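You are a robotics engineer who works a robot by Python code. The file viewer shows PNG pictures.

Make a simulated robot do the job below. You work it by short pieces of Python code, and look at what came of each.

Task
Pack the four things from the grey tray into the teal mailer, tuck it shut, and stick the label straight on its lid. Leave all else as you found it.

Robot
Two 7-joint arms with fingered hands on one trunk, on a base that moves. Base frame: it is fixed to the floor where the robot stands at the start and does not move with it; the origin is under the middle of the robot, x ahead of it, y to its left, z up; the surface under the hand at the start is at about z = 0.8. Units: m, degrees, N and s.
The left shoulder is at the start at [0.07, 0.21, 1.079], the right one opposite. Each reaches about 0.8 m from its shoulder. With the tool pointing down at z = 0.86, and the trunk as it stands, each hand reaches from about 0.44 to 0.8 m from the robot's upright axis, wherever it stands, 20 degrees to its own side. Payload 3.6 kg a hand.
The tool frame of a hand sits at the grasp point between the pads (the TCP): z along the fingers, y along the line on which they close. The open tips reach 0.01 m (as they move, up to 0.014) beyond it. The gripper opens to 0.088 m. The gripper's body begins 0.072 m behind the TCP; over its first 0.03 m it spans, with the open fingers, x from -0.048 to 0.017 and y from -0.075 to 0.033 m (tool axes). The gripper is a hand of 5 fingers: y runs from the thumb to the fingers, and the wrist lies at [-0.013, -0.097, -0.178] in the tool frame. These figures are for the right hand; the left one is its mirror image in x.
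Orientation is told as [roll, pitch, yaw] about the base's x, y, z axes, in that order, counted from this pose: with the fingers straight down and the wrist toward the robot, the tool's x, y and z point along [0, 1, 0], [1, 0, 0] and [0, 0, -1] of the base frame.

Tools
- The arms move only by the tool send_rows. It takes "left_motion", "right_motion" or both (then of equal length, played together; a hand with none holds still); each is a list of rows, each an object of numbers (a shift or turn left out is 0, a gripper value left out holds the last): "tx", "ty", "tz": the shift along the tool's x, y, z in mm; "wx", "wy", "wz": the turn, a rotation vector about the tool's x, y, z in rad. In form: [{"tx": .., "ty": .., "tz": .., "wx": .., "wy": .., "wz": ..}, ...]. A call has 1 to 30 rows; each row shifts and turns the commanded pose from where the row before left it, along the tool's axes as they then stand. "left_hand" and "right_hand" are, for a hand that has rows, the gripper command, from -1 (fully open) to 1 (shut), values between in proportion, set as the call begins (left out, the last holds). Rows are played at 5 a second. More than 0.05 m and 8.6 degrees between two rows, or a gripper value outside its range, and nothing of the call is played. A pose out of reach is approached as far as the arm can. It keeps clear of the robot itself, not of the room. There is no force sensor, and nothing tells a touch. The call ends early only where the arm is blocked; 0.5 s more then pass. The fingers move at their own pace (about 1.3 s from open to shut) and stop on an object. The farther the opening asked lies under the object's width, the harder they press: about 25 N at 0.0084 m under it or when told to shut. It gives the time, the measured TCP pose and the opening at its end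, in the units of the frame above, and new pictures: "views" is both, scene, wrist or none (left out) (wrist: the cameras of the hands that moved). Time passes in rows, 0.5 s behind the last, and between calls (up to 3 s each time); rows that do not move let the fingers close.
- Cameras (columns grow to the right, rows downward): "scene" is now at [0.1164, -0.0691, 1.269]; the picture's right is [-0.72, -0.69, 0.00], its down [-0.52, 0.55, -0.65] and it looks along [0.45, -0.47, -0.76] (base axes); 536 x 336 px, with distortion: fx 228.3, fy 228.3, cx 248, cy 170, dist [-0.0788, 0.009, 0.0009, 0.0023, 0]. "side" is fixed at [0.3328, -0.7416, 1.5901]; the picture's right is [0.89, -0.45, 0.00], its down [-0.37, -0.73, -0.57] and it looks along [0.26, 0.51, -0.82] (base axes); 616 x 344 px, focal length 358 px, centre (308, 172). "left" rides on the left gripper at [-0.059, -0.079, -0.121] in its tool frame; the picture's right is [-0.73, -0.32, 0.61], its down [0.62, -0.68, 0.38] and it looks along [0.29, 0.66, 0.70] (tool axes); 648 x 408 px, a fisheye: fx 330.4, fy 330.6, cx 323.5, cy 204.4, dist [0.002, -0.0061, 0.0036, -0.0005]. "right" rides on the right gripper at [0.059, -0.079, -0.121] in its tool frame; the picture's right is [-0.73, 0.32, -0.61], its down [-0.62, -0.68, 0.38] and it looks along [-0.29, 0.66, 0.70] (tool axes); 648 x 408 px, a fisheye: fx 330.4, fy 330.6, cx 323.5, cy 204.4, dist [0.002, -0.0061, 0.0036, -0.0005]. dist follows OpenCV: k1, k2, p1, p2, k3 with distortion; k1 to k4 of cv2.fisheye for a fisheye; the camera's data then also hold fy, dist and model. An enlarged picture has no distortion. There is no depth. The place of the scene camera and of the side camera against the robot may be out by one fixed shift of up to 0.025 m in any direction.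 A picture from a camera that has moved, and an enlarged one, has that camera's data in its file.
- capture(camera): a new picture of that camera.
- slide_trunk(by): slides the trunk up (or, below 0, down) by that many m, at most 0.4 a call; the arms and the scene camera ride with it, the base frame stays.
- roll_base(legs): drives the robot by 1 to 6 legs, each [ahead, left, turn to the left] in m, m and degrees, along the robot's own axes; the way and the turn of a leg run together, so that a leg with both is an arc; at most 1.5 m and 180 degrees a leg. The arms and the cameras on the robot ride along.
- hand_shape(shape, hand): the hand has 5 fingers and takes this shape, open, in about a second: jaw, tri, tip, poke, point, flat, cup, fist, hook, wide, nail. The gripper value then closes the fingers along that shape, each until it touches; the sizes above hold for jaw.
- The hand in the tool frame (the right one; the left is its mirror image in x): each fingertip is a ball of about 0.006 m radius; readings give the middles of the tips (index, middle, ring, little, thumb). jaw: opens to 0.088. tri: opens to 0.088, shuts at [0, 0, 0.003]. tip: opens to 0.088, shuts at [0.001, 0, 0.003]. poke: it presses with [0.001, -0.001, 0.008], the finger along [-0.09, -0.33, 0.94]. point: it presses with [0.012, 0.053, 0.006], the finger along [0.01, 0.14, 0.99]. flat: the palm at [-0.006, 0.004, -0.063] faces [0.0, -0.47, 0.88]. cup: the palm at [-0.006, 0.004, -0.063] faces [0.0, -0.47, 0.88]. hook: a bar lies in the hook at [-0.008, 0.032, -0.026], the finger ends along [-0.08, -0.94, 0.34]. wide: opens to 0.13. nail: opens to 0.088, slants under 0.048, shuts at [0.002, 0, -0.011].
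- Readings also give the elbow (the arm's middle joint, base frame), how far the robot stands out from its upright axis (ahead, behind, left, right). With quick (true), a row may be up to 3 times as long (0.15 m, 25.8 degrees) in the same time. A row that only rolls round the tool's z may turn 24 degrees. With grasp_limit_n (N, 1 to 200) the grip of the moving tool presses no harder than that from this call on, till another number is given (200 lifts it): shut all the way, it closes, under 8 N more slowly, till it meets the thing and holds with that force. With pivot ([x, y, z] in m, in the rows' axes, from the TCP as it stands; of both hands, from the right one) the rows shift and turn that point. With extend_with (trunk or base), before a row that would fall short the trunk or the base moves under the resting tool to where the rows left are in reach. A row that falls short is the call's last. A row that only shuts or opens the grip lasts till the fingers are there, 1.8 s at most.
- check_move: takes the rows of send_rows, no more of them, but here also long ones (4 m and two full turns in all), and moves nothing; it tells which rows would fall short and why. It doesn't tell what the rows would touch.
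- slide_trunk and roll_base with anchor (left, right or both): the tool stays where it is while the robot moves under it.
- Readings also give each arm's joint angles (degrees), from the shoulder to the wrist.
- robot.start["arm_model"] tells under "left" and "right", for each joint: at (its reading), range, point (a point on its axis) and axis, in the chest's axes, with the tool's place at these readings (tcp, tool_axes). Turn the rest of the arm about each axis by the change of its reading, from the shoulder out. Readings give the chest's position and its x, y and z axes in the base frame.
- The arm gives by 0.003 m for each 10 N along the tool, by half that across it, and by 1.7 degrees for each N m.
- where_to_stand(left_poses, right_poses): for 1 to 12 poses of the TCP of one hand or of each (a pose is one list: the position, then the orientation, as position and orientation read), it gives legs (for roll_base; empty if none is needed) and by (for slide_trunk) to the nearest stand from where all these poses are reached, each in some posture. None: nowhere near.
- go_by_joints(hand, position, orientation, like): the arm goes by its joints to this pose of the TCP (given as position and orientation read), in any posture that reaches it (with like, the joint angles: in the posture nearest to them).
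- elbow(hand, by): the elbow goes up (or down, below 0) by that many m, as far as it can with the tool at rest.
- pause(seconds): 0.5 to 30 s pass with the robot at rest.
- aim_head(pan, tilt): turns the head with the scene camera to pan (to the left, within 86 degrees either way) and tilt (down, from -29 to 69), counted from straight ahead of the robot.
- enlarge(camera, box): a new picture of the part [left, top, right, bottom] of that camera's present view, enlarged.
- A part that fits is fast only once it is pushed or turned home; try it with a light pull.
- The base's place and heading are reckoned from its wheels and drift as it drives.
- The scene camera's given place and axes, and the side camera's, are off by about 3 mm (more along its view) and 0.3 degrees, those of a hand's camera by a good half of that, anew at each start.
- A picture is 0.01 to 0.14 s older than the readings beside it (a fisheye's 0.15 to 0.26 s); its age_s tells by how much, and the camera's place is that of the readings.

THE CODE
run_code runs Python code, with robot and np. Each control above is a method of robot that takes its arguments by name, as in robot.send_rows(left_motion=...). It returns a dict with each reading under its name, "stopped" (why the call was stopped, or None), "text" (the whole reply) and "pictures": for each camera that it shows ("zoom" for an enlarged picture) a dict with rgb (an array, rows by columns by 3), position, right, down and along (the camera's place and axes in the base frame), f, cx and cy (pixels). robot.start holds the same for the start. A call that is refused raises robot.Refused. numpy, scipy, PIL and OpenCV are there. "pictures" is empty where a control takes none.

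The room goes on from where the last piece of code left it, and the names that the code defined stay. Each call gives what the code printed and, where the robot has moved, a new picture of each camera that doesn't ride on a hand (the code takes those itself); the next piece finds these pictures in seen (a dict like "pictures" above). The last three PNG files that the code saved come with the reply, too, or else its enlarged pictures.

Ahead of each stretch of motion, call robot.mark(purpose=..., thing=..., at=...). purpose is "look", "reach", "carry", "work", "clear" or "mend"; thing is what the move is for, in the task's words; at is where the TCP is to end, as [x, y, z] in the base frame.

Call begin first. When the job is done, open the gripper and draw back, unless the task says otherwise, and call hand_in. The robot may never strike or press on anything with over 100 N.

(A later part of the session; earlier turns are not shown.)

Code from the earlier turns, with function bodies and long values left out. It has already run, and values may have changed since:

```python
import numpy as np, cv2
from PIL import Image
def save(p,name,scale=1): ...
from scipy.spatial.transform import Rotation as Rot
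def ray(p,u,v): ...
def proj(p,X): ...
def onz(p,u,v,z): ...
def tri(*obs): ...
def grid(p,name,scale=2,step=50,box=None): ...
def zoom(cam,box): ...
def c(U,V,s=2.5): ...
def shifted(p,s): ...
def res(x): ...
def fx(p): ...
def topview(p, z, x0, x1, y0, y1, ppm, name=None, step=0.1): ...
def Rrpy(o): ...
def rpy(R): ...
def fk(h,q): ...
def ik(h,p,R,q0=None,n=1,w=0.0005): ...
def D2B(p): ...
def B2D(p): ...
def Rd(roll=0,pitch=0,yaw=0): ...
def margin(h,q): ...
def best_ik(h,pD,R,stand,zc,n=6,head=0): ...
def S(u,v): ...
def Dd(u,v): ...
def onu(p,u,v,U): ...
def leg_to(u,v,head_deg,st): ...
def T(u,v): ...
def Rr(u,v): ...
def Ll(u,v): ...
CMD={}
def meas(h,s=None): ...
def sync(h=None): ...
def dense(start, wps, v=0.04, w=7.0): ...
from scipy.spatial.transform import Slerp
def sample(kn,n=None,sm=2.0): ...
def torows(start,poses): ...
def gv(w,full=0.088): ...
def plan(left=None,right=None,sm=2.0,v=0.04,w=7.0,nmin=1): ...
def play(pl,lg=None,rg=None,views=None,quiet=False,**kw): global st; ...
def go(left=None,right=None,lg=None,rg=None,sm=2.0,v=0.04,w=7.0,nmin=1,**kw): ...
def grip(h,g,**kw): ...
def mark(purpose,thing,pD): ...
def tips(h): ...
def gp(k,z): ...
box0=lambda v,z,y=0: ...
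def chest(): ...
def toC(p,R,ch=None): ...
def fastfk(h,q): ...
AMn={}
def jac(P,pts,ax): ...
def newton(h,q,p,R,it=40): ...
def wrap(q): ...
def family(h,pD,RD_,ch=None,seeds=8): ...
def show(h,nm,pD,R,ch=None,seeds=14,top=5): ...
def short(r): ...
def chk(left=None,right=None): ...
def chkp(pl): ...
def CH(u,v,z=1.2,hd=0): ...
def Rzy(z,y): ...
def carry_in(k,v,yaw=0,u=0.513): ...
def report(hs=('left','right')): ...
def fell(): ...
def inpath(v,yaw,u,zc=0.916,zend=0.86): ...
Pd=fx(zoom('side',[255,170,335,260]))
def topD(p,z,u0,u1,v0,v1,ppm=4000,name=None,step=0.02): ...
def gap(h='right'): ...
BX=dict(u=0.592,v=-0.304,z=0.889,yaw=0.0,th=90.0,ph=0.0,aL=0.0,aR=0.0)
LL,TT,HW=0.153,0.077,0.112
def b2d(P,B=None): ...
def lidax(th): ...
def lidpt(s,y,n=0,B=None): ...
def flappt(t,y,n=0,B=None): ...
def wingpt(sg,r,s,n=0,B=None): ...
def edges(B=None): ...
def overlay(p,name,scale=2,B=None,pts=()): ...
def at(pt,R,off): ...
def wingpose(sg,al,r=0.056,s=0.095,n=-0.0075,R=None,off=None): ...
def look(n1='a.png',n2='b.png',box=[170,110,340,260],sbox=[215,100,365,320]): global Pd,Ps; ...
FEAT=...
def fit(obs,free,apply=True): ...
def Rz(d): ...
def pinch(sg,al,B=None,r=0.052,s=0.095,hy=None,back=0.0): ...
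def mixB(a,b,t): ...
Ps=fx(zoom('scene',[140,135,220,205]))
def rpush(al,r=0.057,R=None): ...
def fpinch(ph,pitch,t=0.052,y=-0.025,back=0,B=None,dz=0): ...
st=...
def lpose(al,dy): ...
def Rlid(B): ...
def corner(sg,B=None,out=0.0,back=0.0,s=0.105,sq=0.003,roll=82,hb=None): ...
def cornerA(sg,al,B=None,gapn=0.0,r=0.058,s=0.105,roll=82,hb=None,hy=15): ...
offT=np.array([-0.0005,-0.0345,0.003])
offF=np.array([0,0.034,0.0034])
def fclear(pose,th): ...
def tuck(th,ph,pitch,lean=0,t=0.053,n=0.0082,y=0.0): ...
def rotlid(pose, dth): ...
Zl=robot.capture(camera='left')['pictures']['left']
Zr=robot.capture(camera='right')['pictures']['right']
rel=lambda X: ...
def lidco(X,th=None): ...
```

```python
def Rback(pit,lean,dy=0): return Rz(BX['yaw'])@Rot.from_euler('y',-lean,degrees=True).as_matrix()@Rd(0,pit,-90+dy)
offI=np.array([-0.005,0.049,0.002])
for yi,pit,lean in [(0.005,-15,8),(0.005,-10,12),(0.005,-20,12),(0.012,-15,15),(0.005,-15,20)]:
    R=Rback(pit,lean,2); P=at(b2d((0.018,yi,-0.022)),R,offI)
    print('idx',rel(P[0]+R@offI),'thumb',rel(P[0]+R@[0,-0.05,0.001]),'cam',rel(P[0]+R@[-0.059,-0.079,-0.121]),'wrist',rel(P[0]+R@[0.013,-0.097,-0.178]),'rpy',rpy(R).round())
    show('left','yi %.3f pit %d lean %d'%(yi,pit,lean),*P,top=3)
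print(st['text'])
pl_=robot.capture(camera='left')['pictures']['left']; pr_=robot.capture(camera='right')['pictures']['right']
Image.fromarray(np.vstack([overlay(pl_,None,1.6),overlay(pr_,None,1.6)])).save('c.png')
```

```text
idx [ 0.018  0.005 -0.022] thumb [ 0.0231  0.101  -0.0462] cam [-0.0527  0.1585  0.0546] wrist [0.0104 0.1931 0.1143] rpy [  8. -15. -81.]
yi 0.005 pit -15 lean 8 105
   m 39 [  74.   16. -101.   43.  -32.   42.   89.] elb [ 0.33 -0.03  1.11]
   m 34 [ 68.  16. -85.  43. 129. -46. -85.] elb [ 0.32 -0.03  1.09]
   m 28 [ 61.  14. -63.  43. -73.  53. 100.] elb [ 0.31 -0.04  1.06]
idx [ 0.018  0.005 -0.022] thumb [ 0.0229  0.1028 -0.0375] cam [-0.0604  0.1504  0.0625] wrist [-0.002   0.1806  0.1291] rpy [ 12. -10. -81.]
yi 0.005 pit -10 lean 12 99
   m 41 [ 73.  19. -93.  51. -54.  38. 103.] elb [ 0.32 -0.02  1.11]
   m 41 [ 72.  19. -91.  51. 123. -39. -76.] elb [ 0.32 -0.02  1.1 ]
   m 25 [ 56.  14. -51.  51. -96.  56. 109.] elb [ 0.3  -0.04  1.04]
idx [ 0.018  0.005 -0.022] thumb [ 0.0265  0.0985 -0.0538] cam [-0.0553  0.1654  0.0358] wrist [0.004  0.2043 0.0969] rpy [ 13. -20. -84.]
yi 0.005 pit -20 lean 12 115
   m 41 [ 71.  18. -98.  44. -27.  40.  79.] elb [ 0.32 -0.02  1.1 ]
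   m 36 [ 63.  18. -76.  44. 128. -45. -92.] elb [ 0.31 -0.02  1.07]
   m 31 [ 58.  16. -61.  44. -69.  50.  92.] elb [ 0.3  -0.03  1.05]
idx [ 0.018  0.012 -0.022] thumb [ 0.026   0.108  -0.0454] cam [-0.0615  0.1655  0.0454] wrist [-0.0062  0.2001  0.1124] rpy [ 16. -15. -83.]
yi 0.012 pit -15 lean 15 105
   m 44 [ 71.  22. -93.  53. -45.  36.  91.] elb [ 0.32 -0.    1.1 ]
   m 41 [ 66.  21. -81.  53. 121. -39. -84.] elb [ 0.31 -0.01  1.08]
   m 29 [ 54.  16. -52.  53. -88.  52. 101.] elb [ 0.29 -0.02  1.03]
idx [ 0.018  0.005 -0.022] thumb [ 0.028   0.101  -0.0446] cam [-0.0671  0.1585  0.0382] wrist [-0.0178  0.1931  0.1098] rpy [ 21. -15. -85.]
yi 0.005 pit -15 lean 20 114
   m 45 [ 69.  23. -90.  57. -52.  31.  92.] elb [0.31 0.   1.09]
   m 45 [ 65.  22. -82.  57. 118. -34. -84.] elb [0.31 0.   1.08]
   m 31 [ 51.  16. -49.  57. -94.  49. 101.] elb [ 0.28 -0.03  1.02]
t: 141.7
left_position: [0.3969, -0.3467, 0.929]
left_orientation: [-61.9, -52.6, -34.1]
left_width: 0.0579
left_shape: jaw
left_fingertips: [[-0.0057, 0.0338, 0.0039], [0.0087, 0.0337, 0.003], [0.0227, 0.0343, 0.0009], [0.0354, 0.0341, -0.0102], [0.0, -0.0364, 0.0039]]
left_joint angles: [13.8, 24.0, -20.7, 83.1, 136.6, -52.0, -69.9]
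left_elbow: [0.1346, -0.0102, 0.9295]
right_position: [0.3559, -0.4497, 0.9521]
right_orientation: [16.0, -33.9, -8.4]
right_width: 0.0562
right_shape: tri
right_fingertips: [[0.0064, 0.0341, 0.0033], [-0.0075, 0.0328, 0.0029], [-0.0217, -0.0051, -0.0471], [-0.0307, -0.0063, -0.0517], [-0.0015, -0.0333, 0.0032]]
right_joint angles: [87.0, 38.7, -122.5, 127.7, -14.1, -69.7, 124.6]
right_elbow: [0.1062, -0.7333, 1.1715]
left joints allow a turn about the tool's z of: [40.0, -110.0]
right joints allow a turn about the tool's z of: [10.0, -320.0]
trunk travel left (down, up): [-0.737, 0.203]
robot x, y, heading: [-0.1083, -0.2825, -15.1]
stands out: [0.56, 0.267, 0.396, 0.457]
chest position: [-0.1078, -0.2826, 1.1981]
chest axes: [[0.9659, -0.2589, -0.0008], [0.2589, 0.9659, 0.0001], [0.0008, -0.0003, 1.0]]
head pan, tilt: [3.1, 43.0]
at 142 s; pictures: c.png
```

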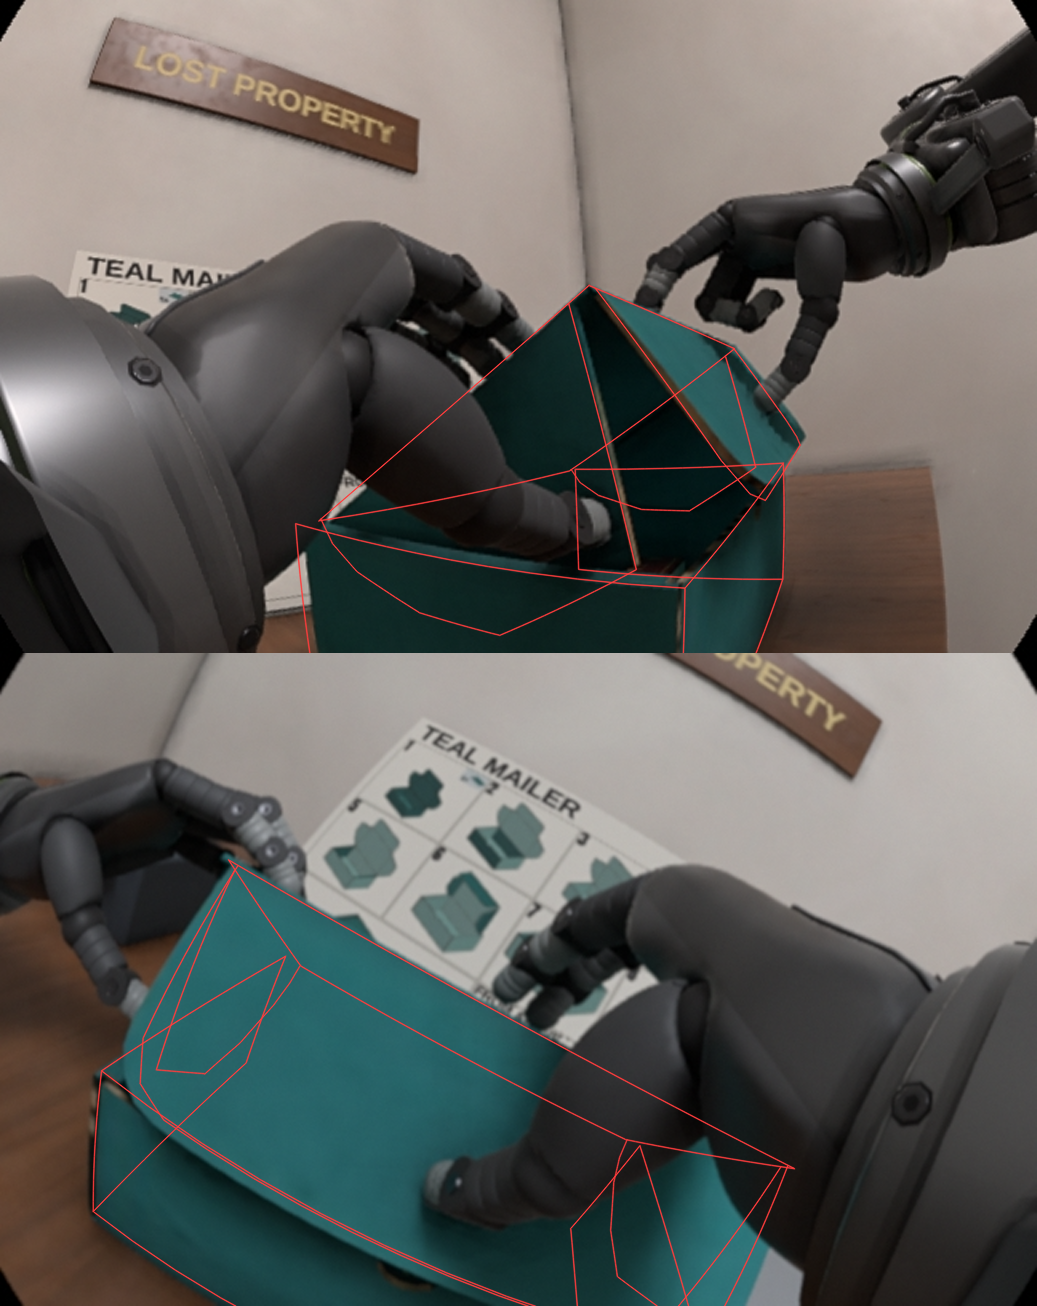

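```python
def handpts(h,half=0.05):
    s=-1 if h=='left' else 1; P=[]
    def seg(a,b,r,n=5):
        for k in np.linspace(0,1,n): P.append(list(np.array(a)*(1-k)+np.array(b)*k)+[r])
    for x,z in [(0.005,0.002),(-0.009,0.003),(-0.023,0),(-0.036,-0.016)]:
        seg((s*x,half,z),(s*x*1.1,0.052,-0.04),0.008); seg((s*x*1.1,0.052,-0.04),(s*(x*1.2+0.003),0.02,-0.08),0.010)
    seg((0,-half,0.001),(s*0.003,-0.046,-0.04),0.008); seg((s*0.003,-0.046,-0.04),(s*0.003,-0.04,-0.095),0.016)
    for x in (0.003,-0.03): seg((s*x,0.01,-0.085),(s*x,-0.06,-0.135),0.018)
    seg((s*-0.013,-0.065,-0.14),(s*-0.013,-0.097,-0.178),0.042,3)
    P.append([s*0.059,-0.079,-0.121,0.022]); return np.array(P)
def boxdist(X,B=None):
    B=B or BX; r=(np.array(X)-b2d((0,0,0),B))@Rz(B['yaw']); a,m=lidax(B['th']); a2,m2=lidax(B['th']-B['ph'])
    d=np.stack([r[:,0]-0.001,np.abs(r[:,1])-0.1235,-(r@m)-0.001,-((r-a*LL)@m2)-0.001],1)
    dpos=np.linalg.norm(np.maximum(d[:,[0,1]],0),axis=1)
    top=np.maximum(d[:,2],d[:,3]); return np.maximum(np.hypot(np.maximum(d[:,1],0),np.maximum(np.maximum(d[:,0],top),0)),d.max(1)*(d.max(1)<0)*1e9*0)+np.minimum(d.max(1),0)
def clear(h,poses,half=0.05,B=None):
    H=handpts(h,half); out=[]
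    for p,R in poses:
        X=p+H[:,:3]@R.T; d=boxdist(X,B)-H[:,3]; i=d.argmin(); out.append((round(d[i]*1000),int(i),round(((X[:,2]-H[:,3]).min()-0.807)*1000)))
    return out
RB=Rback(-12,12,2)
p0,R0=CMD['left']; Z=Rz(BX['yaw'])
def slerp(Ra,Rb,k): return Slerp([0,1],Rot.from_matrix([Ra,Rb]))(k).as_matrix()
print(np.degrees((Rot.from_matrix(R0).inv()*Rot.from_matrix(RB)).magnitude()))
PB=at(b2d((0.04,0.005,0.012)),RB,offI)
wl=[(p0+Z@[0.005,0.016,0.012],slerp(R0,RB,0.08),0.015),(b2d((-0.04,0.135,0.062)),slerp(R0,RB,0.55)),(b2d((0.025,0.095,0.035)),slerp(R0,RB,0.9)),PB]
pl=plan(left=wl,v=0.035,w=7.5); print(len(pl['left'])); print(clear('left',pl['left'])); chkp(pl)
```

```text
72.13661097108108
13
[(-4, 40, 53), (6, 40, 68), (16, 40, 87), (23, 40, 90), (29, 40, 94), (36, 40, 99), (38, 40, 101), (33, 40, 100), (27, 40, 96), (23, 40, 92), (22, 41, 82), (28, 42, 70), (28, 45, 66)]
every row is in reach
at 142 s; pictures: scene, side
```

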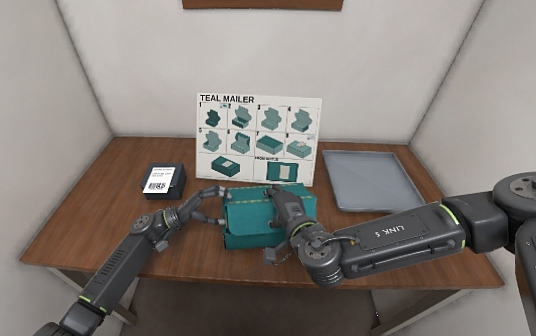

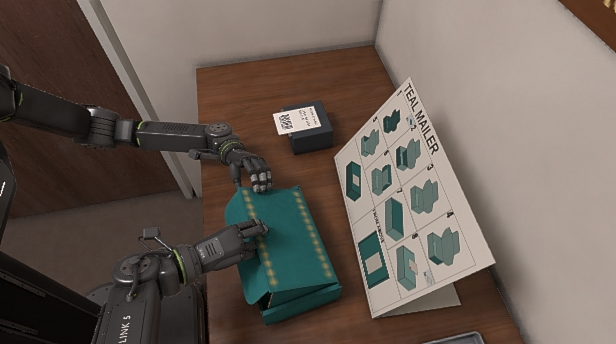

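```python
mark('reach','teal mailer',PB[0])
play(pl)
look(box=[170,150,340,270],sbox=[190,130,360,340])
```

```text
rows 13
left p [ 0.6357 -0.2662  0.8924] rpy [ 12.2 -12.2 -81.8] err mm [-0.5 -0.3 -0.5] deg [-34.8  48.5 -64. ] w 0.0575 q [61.0, 11.6, -50.9, 42.9, 90.2, -57.5, -76.5] elb [ 0.314 -0.052  1.07 ]
t 144.9 stopped None chest z 1.2036
at 145 s; pictures: scene, side, a.png, b.png
```

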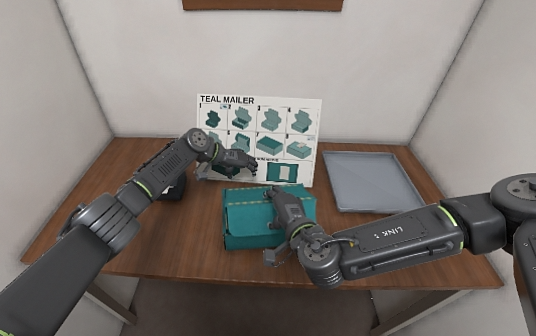

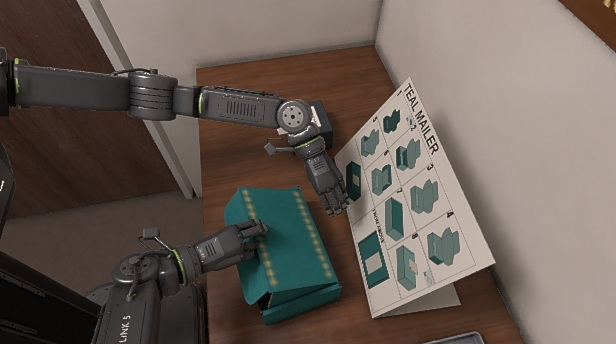

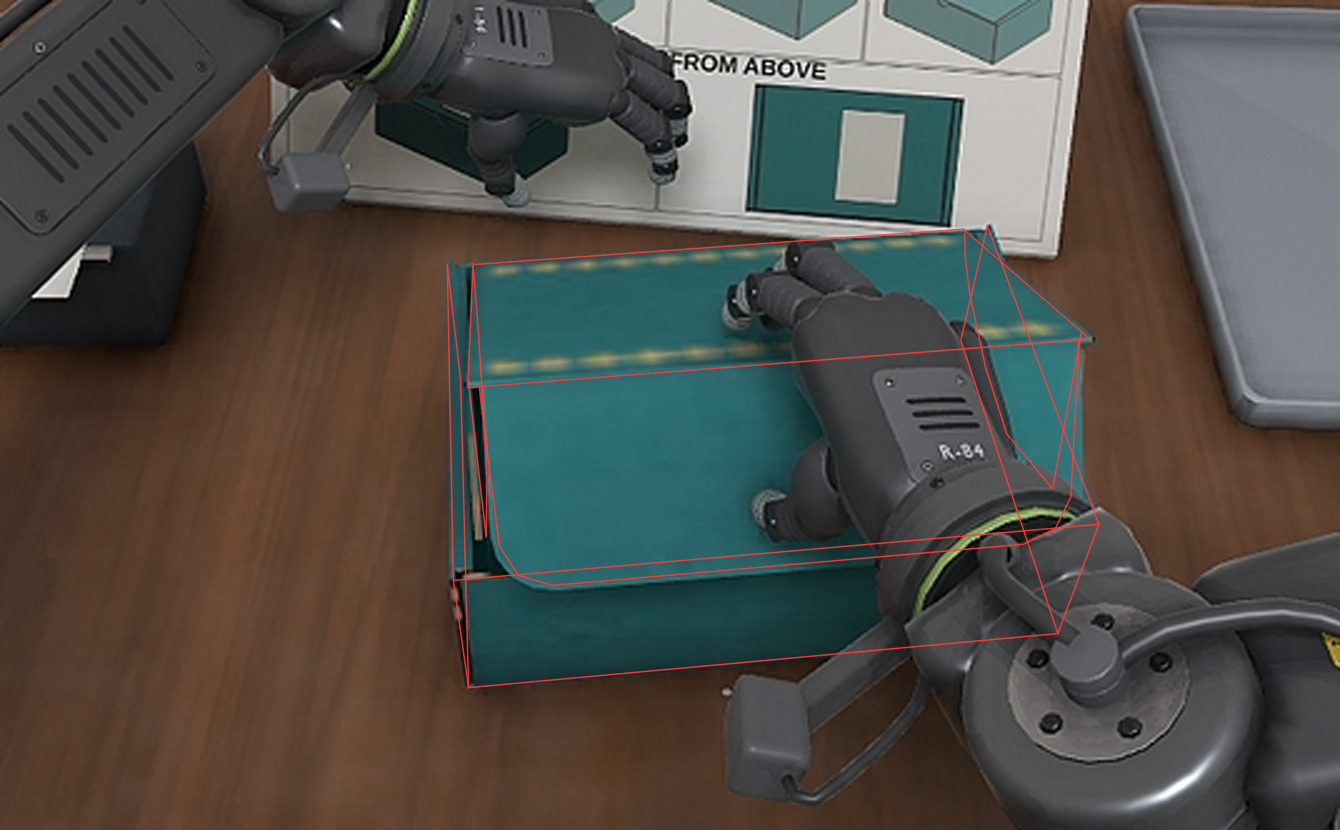

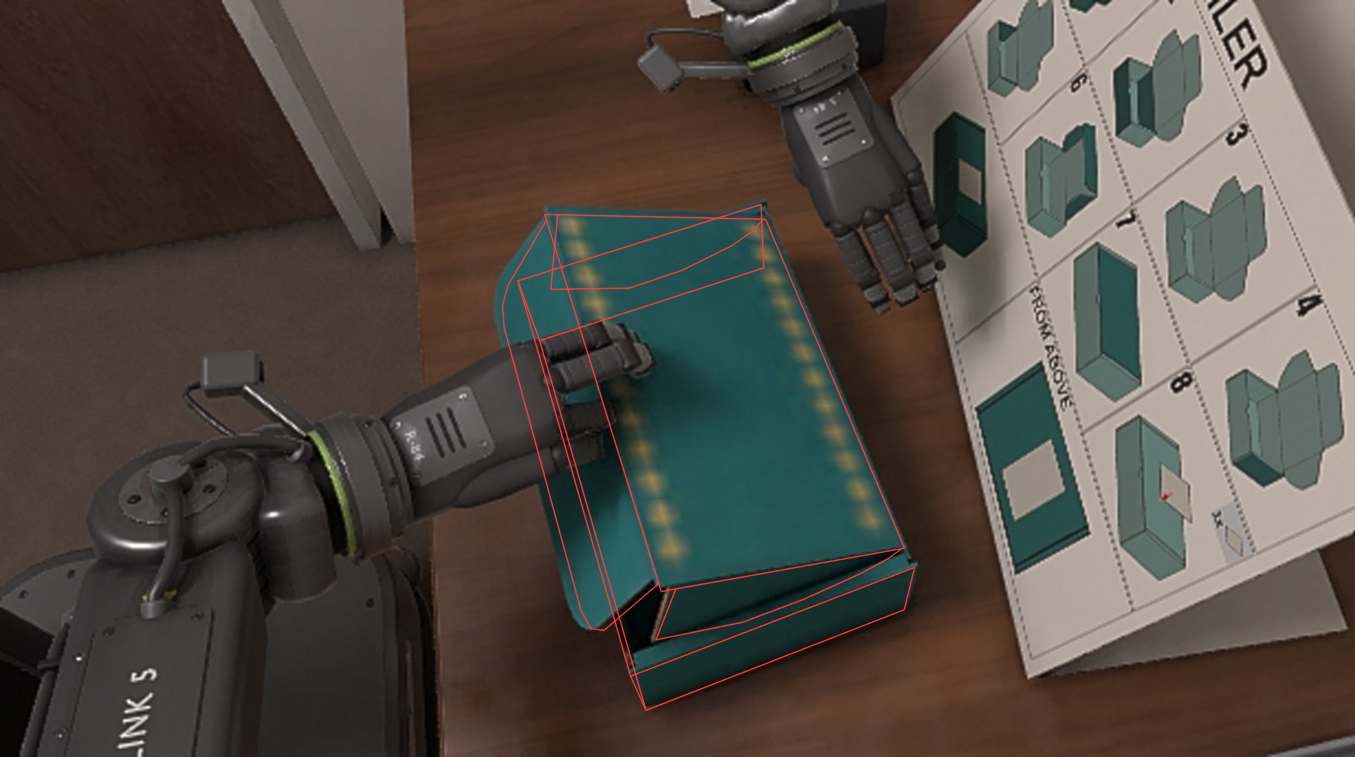

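```python
R0=np.array([[0,1,0],[1,0,0],[0,0,-1.]])
report()
import types
used=set()
for k,f in list(globals().items()):
    if isinstance(f,types.FunctionType):
        def names(co):
            s=set(co.co_names)
            for c_ in co.co_consts:
                if isinstance(c_,types.CodeType): s|=names(c_)
            return s
        used|={n for n in names(f.__code__) if n in globals() and not isinstance(globals()[n],(types.FunctionType,types.ModuleType,type))}
print(sorted(used))
```

```text
left p [ 0.6357 -0.2662  0.8924] rpy [ 12.2 -12.2 -81.8] err mm [-0.5 -0.3 -0.5] deg [-0.1  0.1  0.1] w 0.0575 q [61.0, 11.6, -50.9, 42.9, 90.2, -57.5, -76.5] elb [ 0.314 -0.052  1.07 ]
right p [ 0.4608 -0.3419  0.9516] rpy [ 16.2 -33.9   6.4] err mm [-1.6 -0.   2.2] deg [0.2 0.1 0. ] w 0.0579 q [86.4, 38.5, -122.7, 127.4, -14.8, -69.9, 124.9] elb [ 0.288 -0.679  1.17 ]
t 144.9 stopped None chest z 1.2036
['AM', 'AMn', 'BX', 'CMD', 'FEAT', 'G', 'HW', 'LL', 'Pd', 'Ps', 'Pt_', 'Ql', 'Qr', 'R0', 'RD', 'RL', 'RLc', 'Rh', 'SH', 'WING', 'Zd', 'Zs', 'keys', 'obs', 'offF', 'offL', 'offR', 'offT', 'offc', 'r0', 'robot', 's0', 'st']
at 145 s; pictures: none, as the robot has not moved
```

```python
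Zb=Rz(BX['yaw'])
L1=at(b2d((0.022,0.005,-0.020)),RB,offI); L2=at(b2d((0.014,0.005,-0.022)),RB,offI); L3=at(b2d((0.002,0.005,-0.022)),RB,offI)
pr0=CMD['right'][0]
wl=[(L1[0],RB,0.02,2.5),(L2[0],RB,0.01,1.5),(L3[0],RB,0.01,4)]
wr=[(pr0,None,0.01,4),(pr0+Zb@[0.010,0,0.0015],None,0.01,4)]
pl=plan(left=wl,right=wr,sm=1.5); print(len(pl['left'])); 
if chkp(pl):
    mark('work','teal mailer',wr[-1][0])
    play(pl,lg=-1,grasp_limit_n=25,views='wrist')
    print(rel(tips('left')),rel(tips('right')))
    hp=st['pictures']; Image.fromarray(np.vstack([overlay(hp['left'],None,1.6),overlay(hp['right'],None,1.6)])).save('c.png')
    look(box=[170,150,340,270],sbox=[190,130,360,340])
```

```text
10
every row is in reach
rows 10
left p [ 0.5986 -0.2708  0.8598] rpy [ 12.  -12.4 -81.6] err mm [0.  0.9 0.9] deg [-0.3  0.2  0.3] w 0.0809 q [54.3, 18.0, -55.2, 58.0, 88.7, -52.0, -68.6] elb [ 0.29  -0.018  1.039]
right p [ 0.4703 -0.3419  0.9538] rpy [ 15.7 -33.8   6.6] err mm [-2.  -1.6  2.9] deg [-0.3  0.2 -0.1] w 0.0588 q [84.9, 39.5, -119.1, 126.2, -13.3, -67.8, 121.9] elb [ 0.285 -0.686  1.163]
t 147.5 stopped None chest z 1.2005
[[ 0.0044  0.0056 -0.021 ]
 [ 0.0173  0.006  -0.0185]
 [ 0.0291  0.0065 -0.0124]
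 [ 0.0387  0.013   0.0037]
 [ 0.0068  0.1028 -0.0403]] [[-0.101   0.0094  0.0833]
 [-0.1007 -0.0041  0.0798]
 [-0.1583 -0.027   0.0957]
 [-0.1603 -0.0391  0.0965]
 [-0.1602  0.0026  0.0432]]
at 150 s; pictures: scene, side, c.png, a.png, b.png
```

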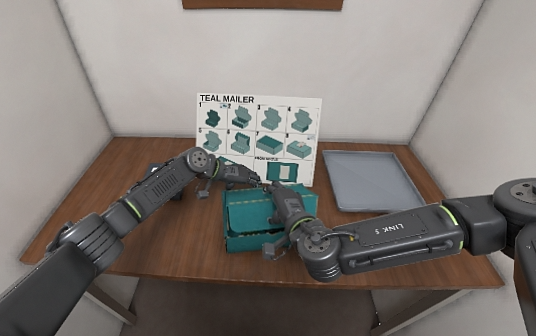

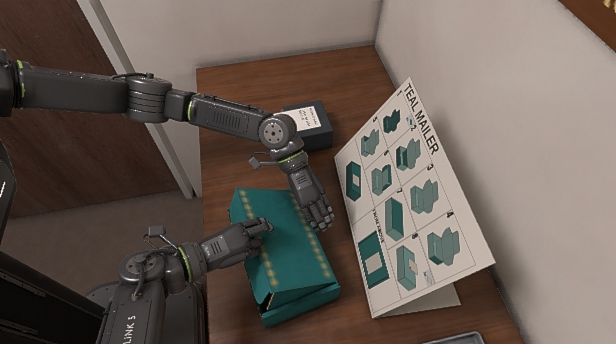

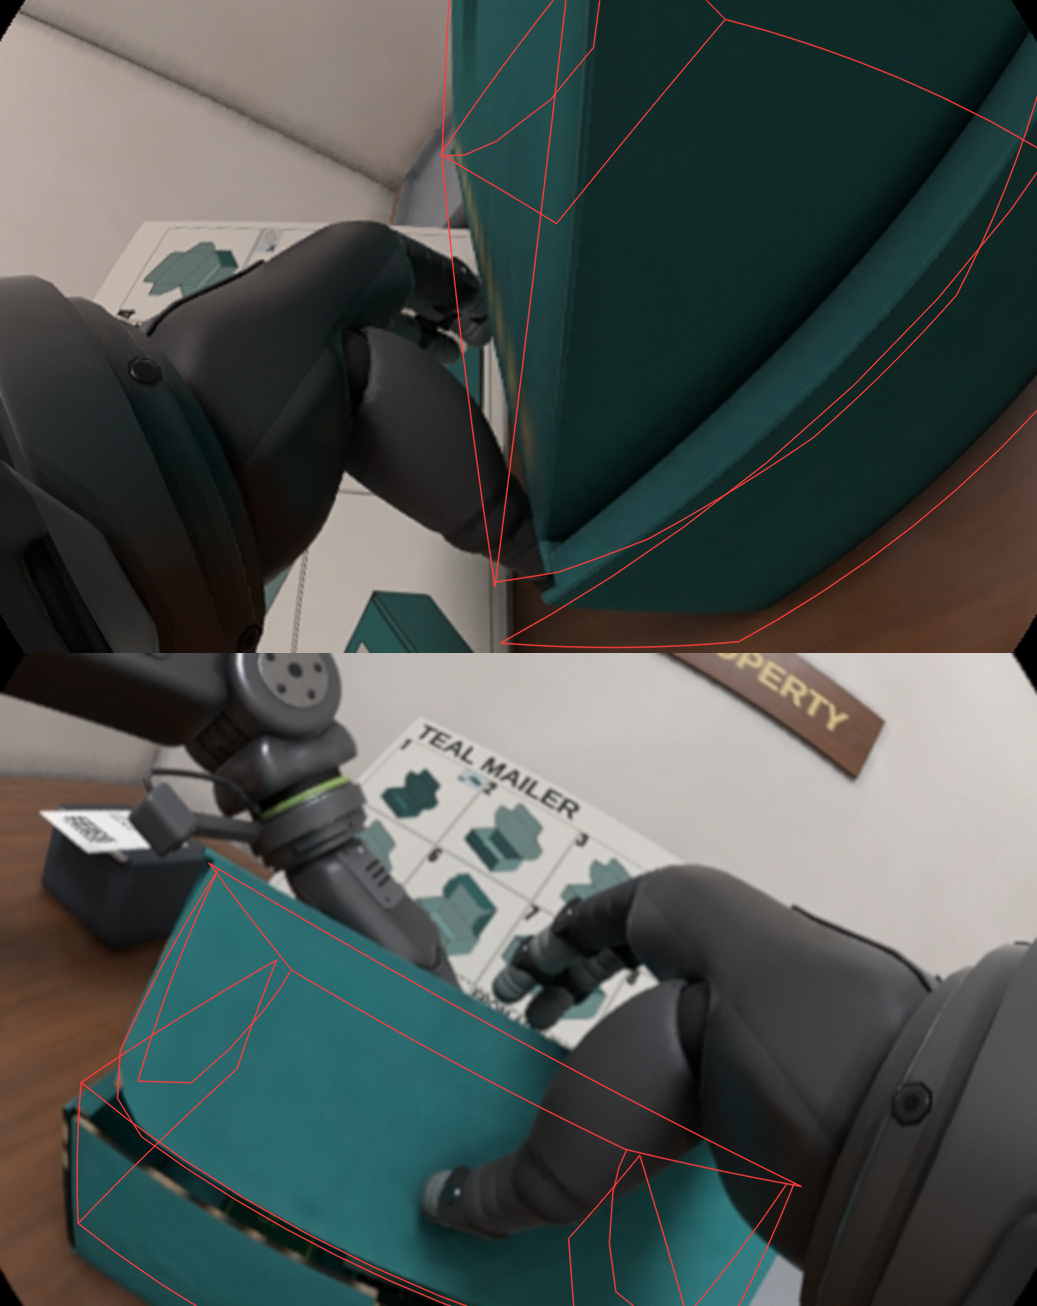

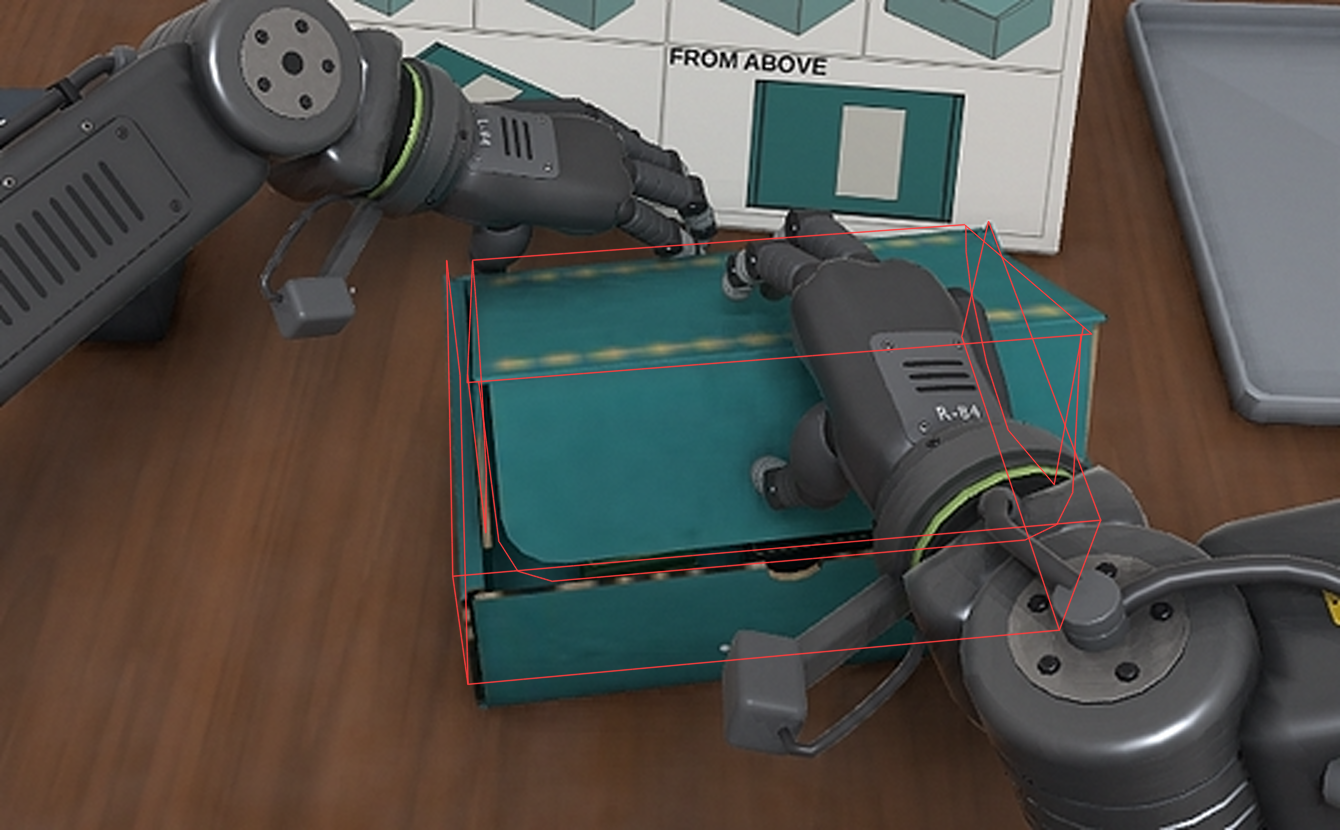

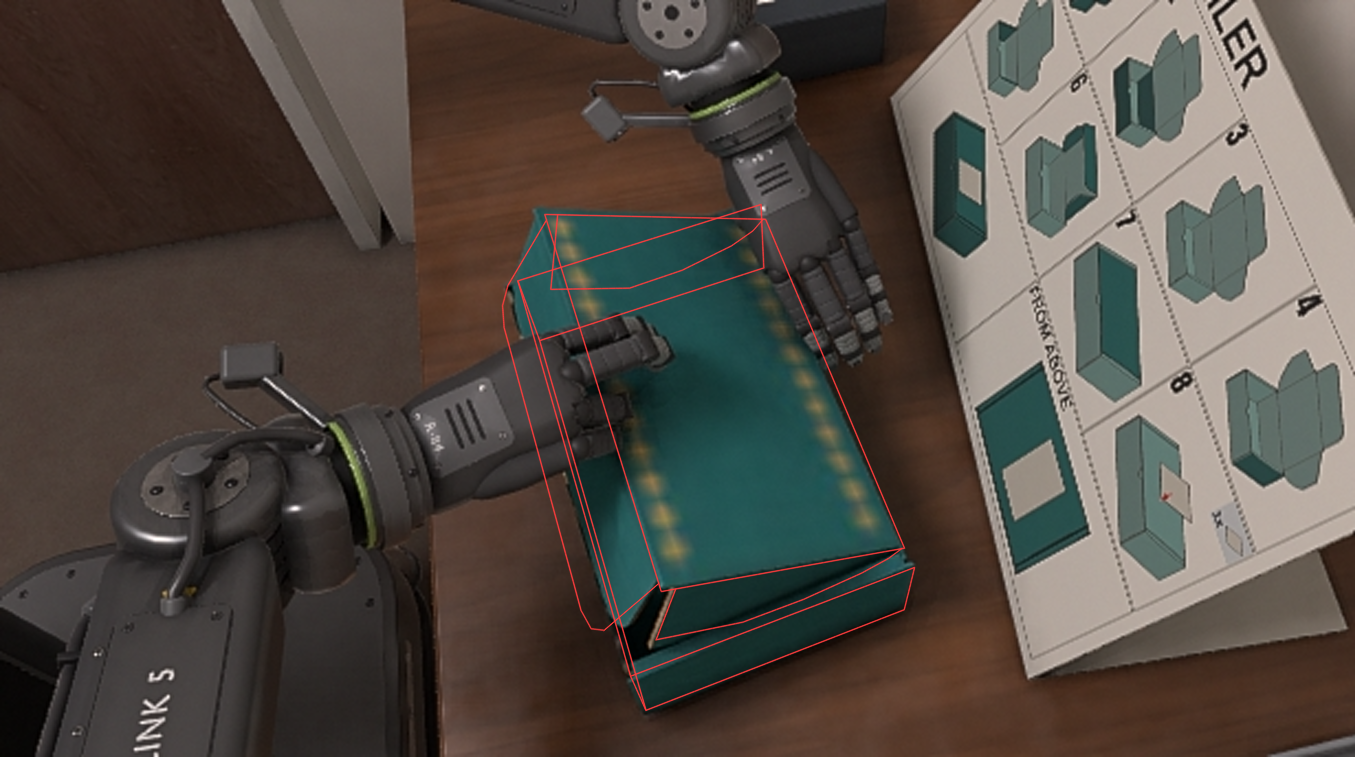

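```python
for k in ['notch','fL','fR','lidL','FLt']: print(k,rel(FEAT[k](BX)))
fit([(Ps,2.5,dict(FLt=(468,596),FLb=(481,707),BLt=(451,277),lidL=(473,381),lidR=(1104,317))),
     (Pd,2.2,dict(BRt=(912,566),lidL=(537,210),lidR=(661,590))),
     (hp['right'],1.6,dict(FLt=(64,455),FLb=(73,599),lidL=(208,199))),
     (hp['left'],1.6,dict(BLt=(549,602)))],['u','v','yaw','th'])
T=rel(tips('right')[4]); a,m=lidax(BX['th']); d=T-a*LL
r=np.hypot(d[0],d[2]); ang=np.degrees(np.arctan2(d@m,d@a))+np.degrees(np.arcsin(0.0082/r)); print('phi from thumb',ang,'t',np.sqrt(r*r-0.0082**2))
BX['ph']=ang
print('flap tip',rel(flappt(0.077,0)))
overlay(Ps,'a.png',2.5); overlay(Pd,'b.png',2.2); Image.fromarray(np.vstack([overlay(hp['left'],None,1.6),overlay(hp['right'],None,1.6)])).save('c.png')
```

```text
notch [-0.157 -0.    -0.009]
fL [-0.1697  0.099   0.0187]
fR [-0.1697 -0.099   0.0187]
lidL [-0.1308  0.112   0.0793]
FLt [-0.158   0.1235  0.    ]
{'u': 0.5923, 'v': -0.3265, 'z': 0.8883, 'yaw': 10.428, 'th': 34.6211, 'ph': 88.5539, 'aL': 91.0, 'aR': 91.0}
{'FLt': 1.9, 'FLb': 2.8, 'BLt': 3.9, 'lidL': 2.7, 'lidR': 1.8, 'BRt': 2.8}
phi from thumb 102.43036575648944 t 0.05056911985386618
flap tip [-0.155   0.      0.0156]
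at 150 s; pictures: a.png, b.png, c.png
```

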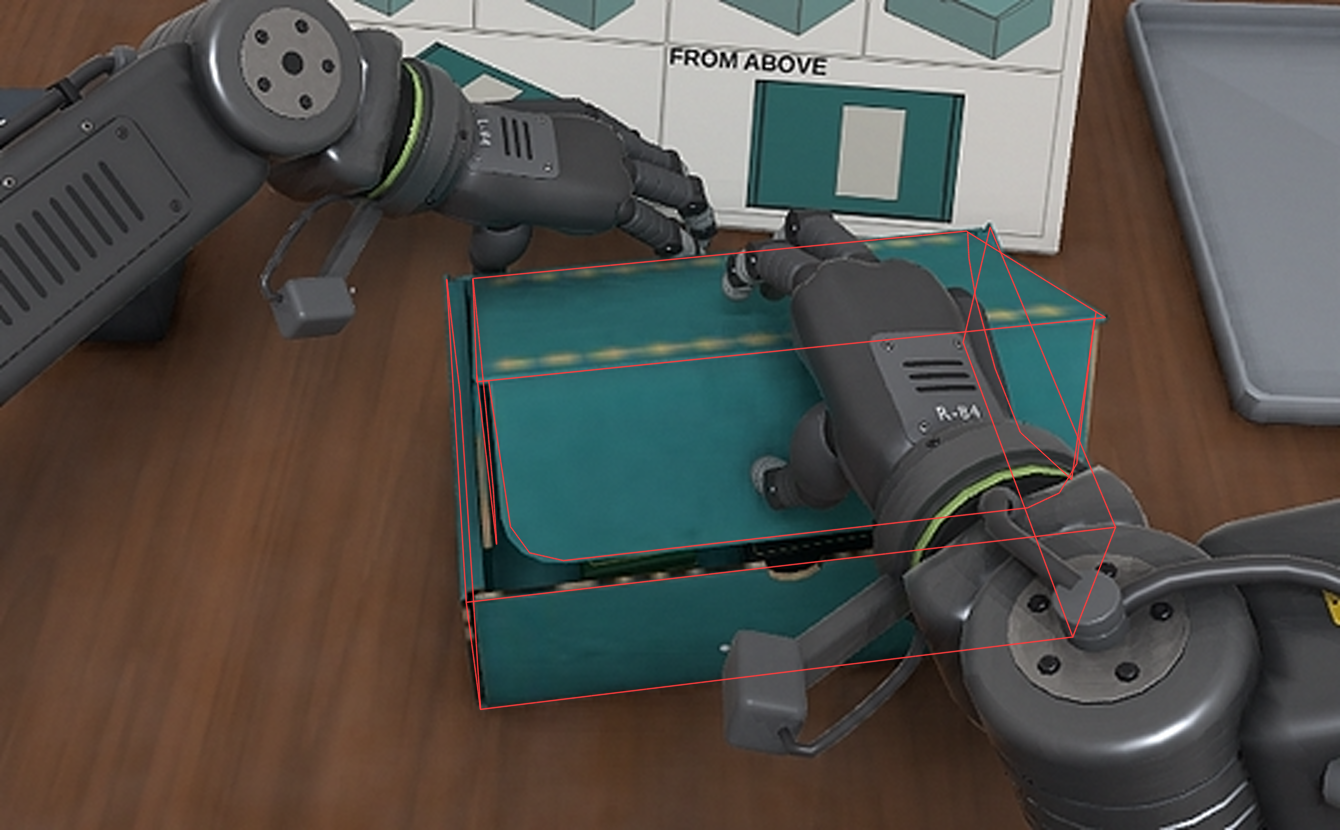

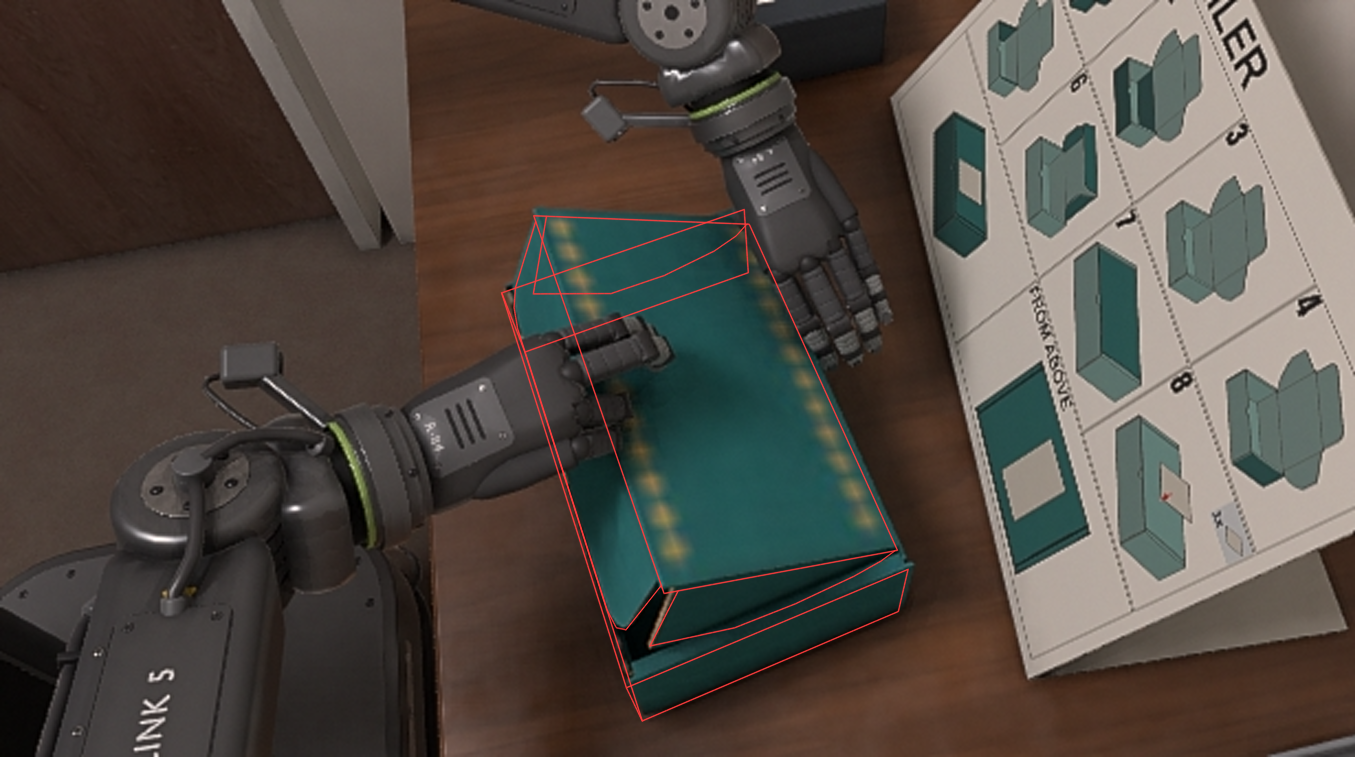

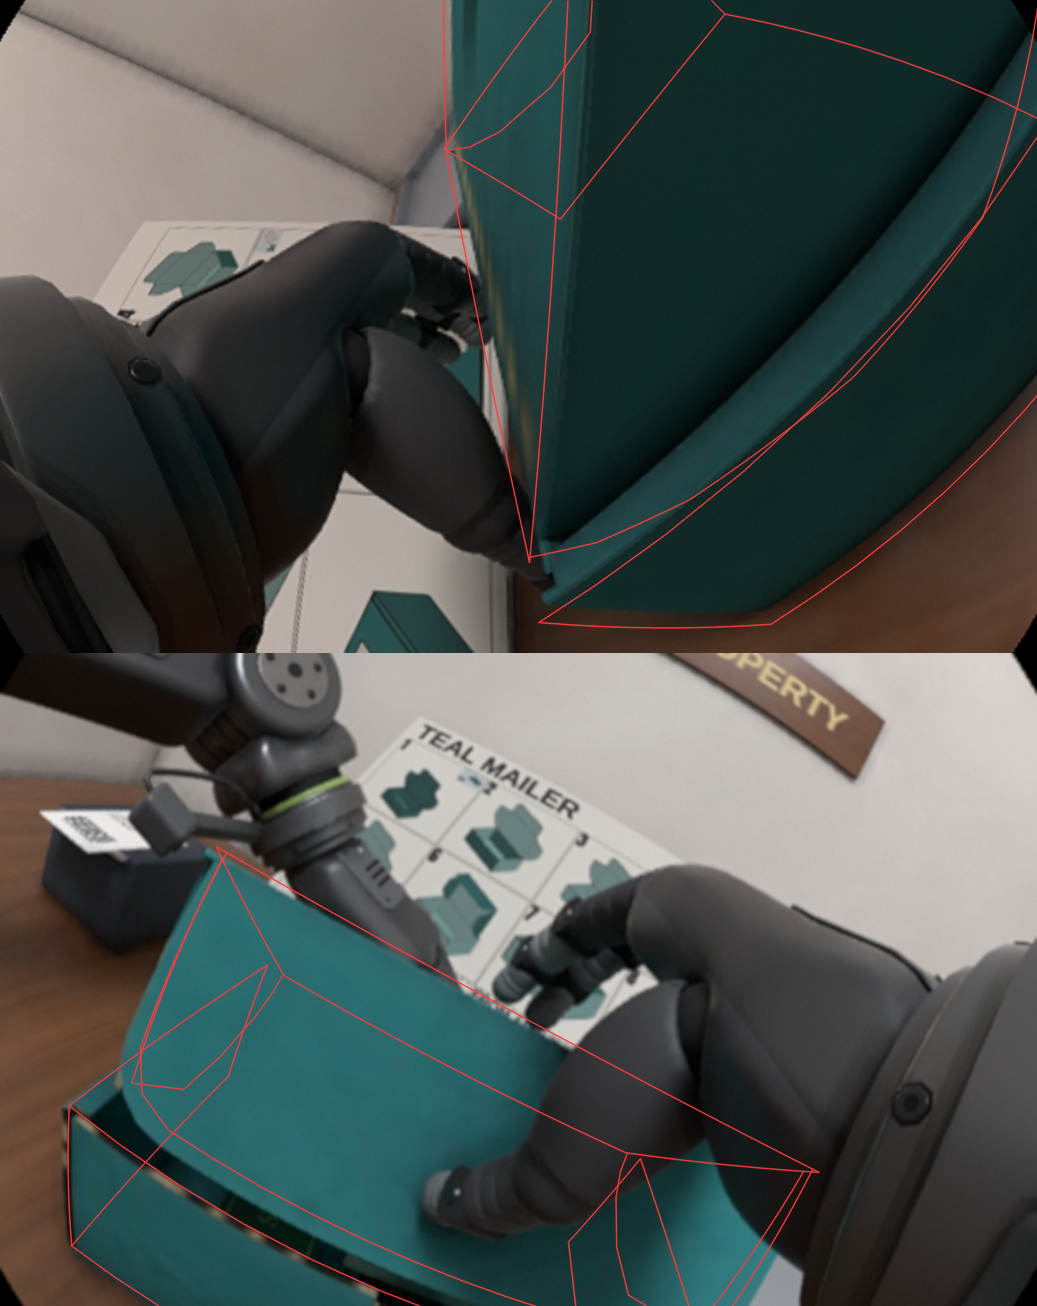

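```python
def thumbat(th,ph,t=0.0505): return flappt(t,0,-0.0082,dict(BX,th=th,ph=ph))
T0=thumbat(BX['th'],BX['ph']); pr0,Rr0=CMD['right']
tp=tips('right')
wr=[]
for th,ph in [(33.5,109.5),(30,111),(25,110)]:
    d=thumbat(th,ph)-T0; wr.append((pr0+d,None,0.005))
    print(th,ph,d.round(4),'tip',rel(flappt(0.077,0,0,dict(BX,th=th,ph=ph))),'thumb',rel(tp[4]+d),'fing',lidco(tp[:2]+d,th).tolist())
pl=plan(right=wr,sm=1.5); print(len(pl['right']))
if chkp(pl):
    mark('work','teal mailer',wr[-1][0])
    play(pl,views='wrist'); hp=st['pictures']
    BX['th']=25; BX['ph']=108
    overlay(hp['right'],'c.png',2)
    print(rel(tips('right')))
    look(box=[170,150,340,270],sbox=[190,130,360,340])
```

```text
33.5 109.5 [ 0.0047  0.0009 -0.0058] tip [-0.1462  0.      0.0097] thumb [-0.1477  0.0071  0.0374] fing [[0.1164, 0.012, 0.0158], [0.1146, -0.0015, 0.0128]]
30 111 [ 0.004   0.0007 -0.0154] tip [-0.1445 -0.      0.0004] thumb [-0.1485  0.0071  0.0279] fing [[0.1111, 0.012, 0.0143], [0.1095, -0.0015, 0.0111]]
25 110 [ 0.0013  0.0002 -0.0282] tip [-0.1454 -0.     -0.012 ] thumb [-0.1512  0.0071  0.015 ] fing [[0.1066, 0.012, 0.0111], [0.1052, -0.0015, 0.0079]]
8
every row is in reach
rows 8
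right p [ 0.4725 -0.3397  0.9233] rpy [ 15.7 -33.8   6.6] err mm [-1.1  0.4  0.6] deg [-0.3  0.2 -0.1] w 0.0554 q [80.3, 38.3, -119.3, 122.4, -17.7, -67.1, 123.4] elb [ 0.288 -0.681  1.142]
t 154.5 stopped None chest z 1.2004
[[-0.0907  0.0139  0.0528]
 [-0.0908  0.0003  0.0493]
 [-0.1452 -0.0228  0.0624]
 [-0.1513 -0.0328  0.066 ]
 [-0.1481  0.0106  0.0142]]
at 155 s; pictures: scene, side, c.png, a.png, b.png
```

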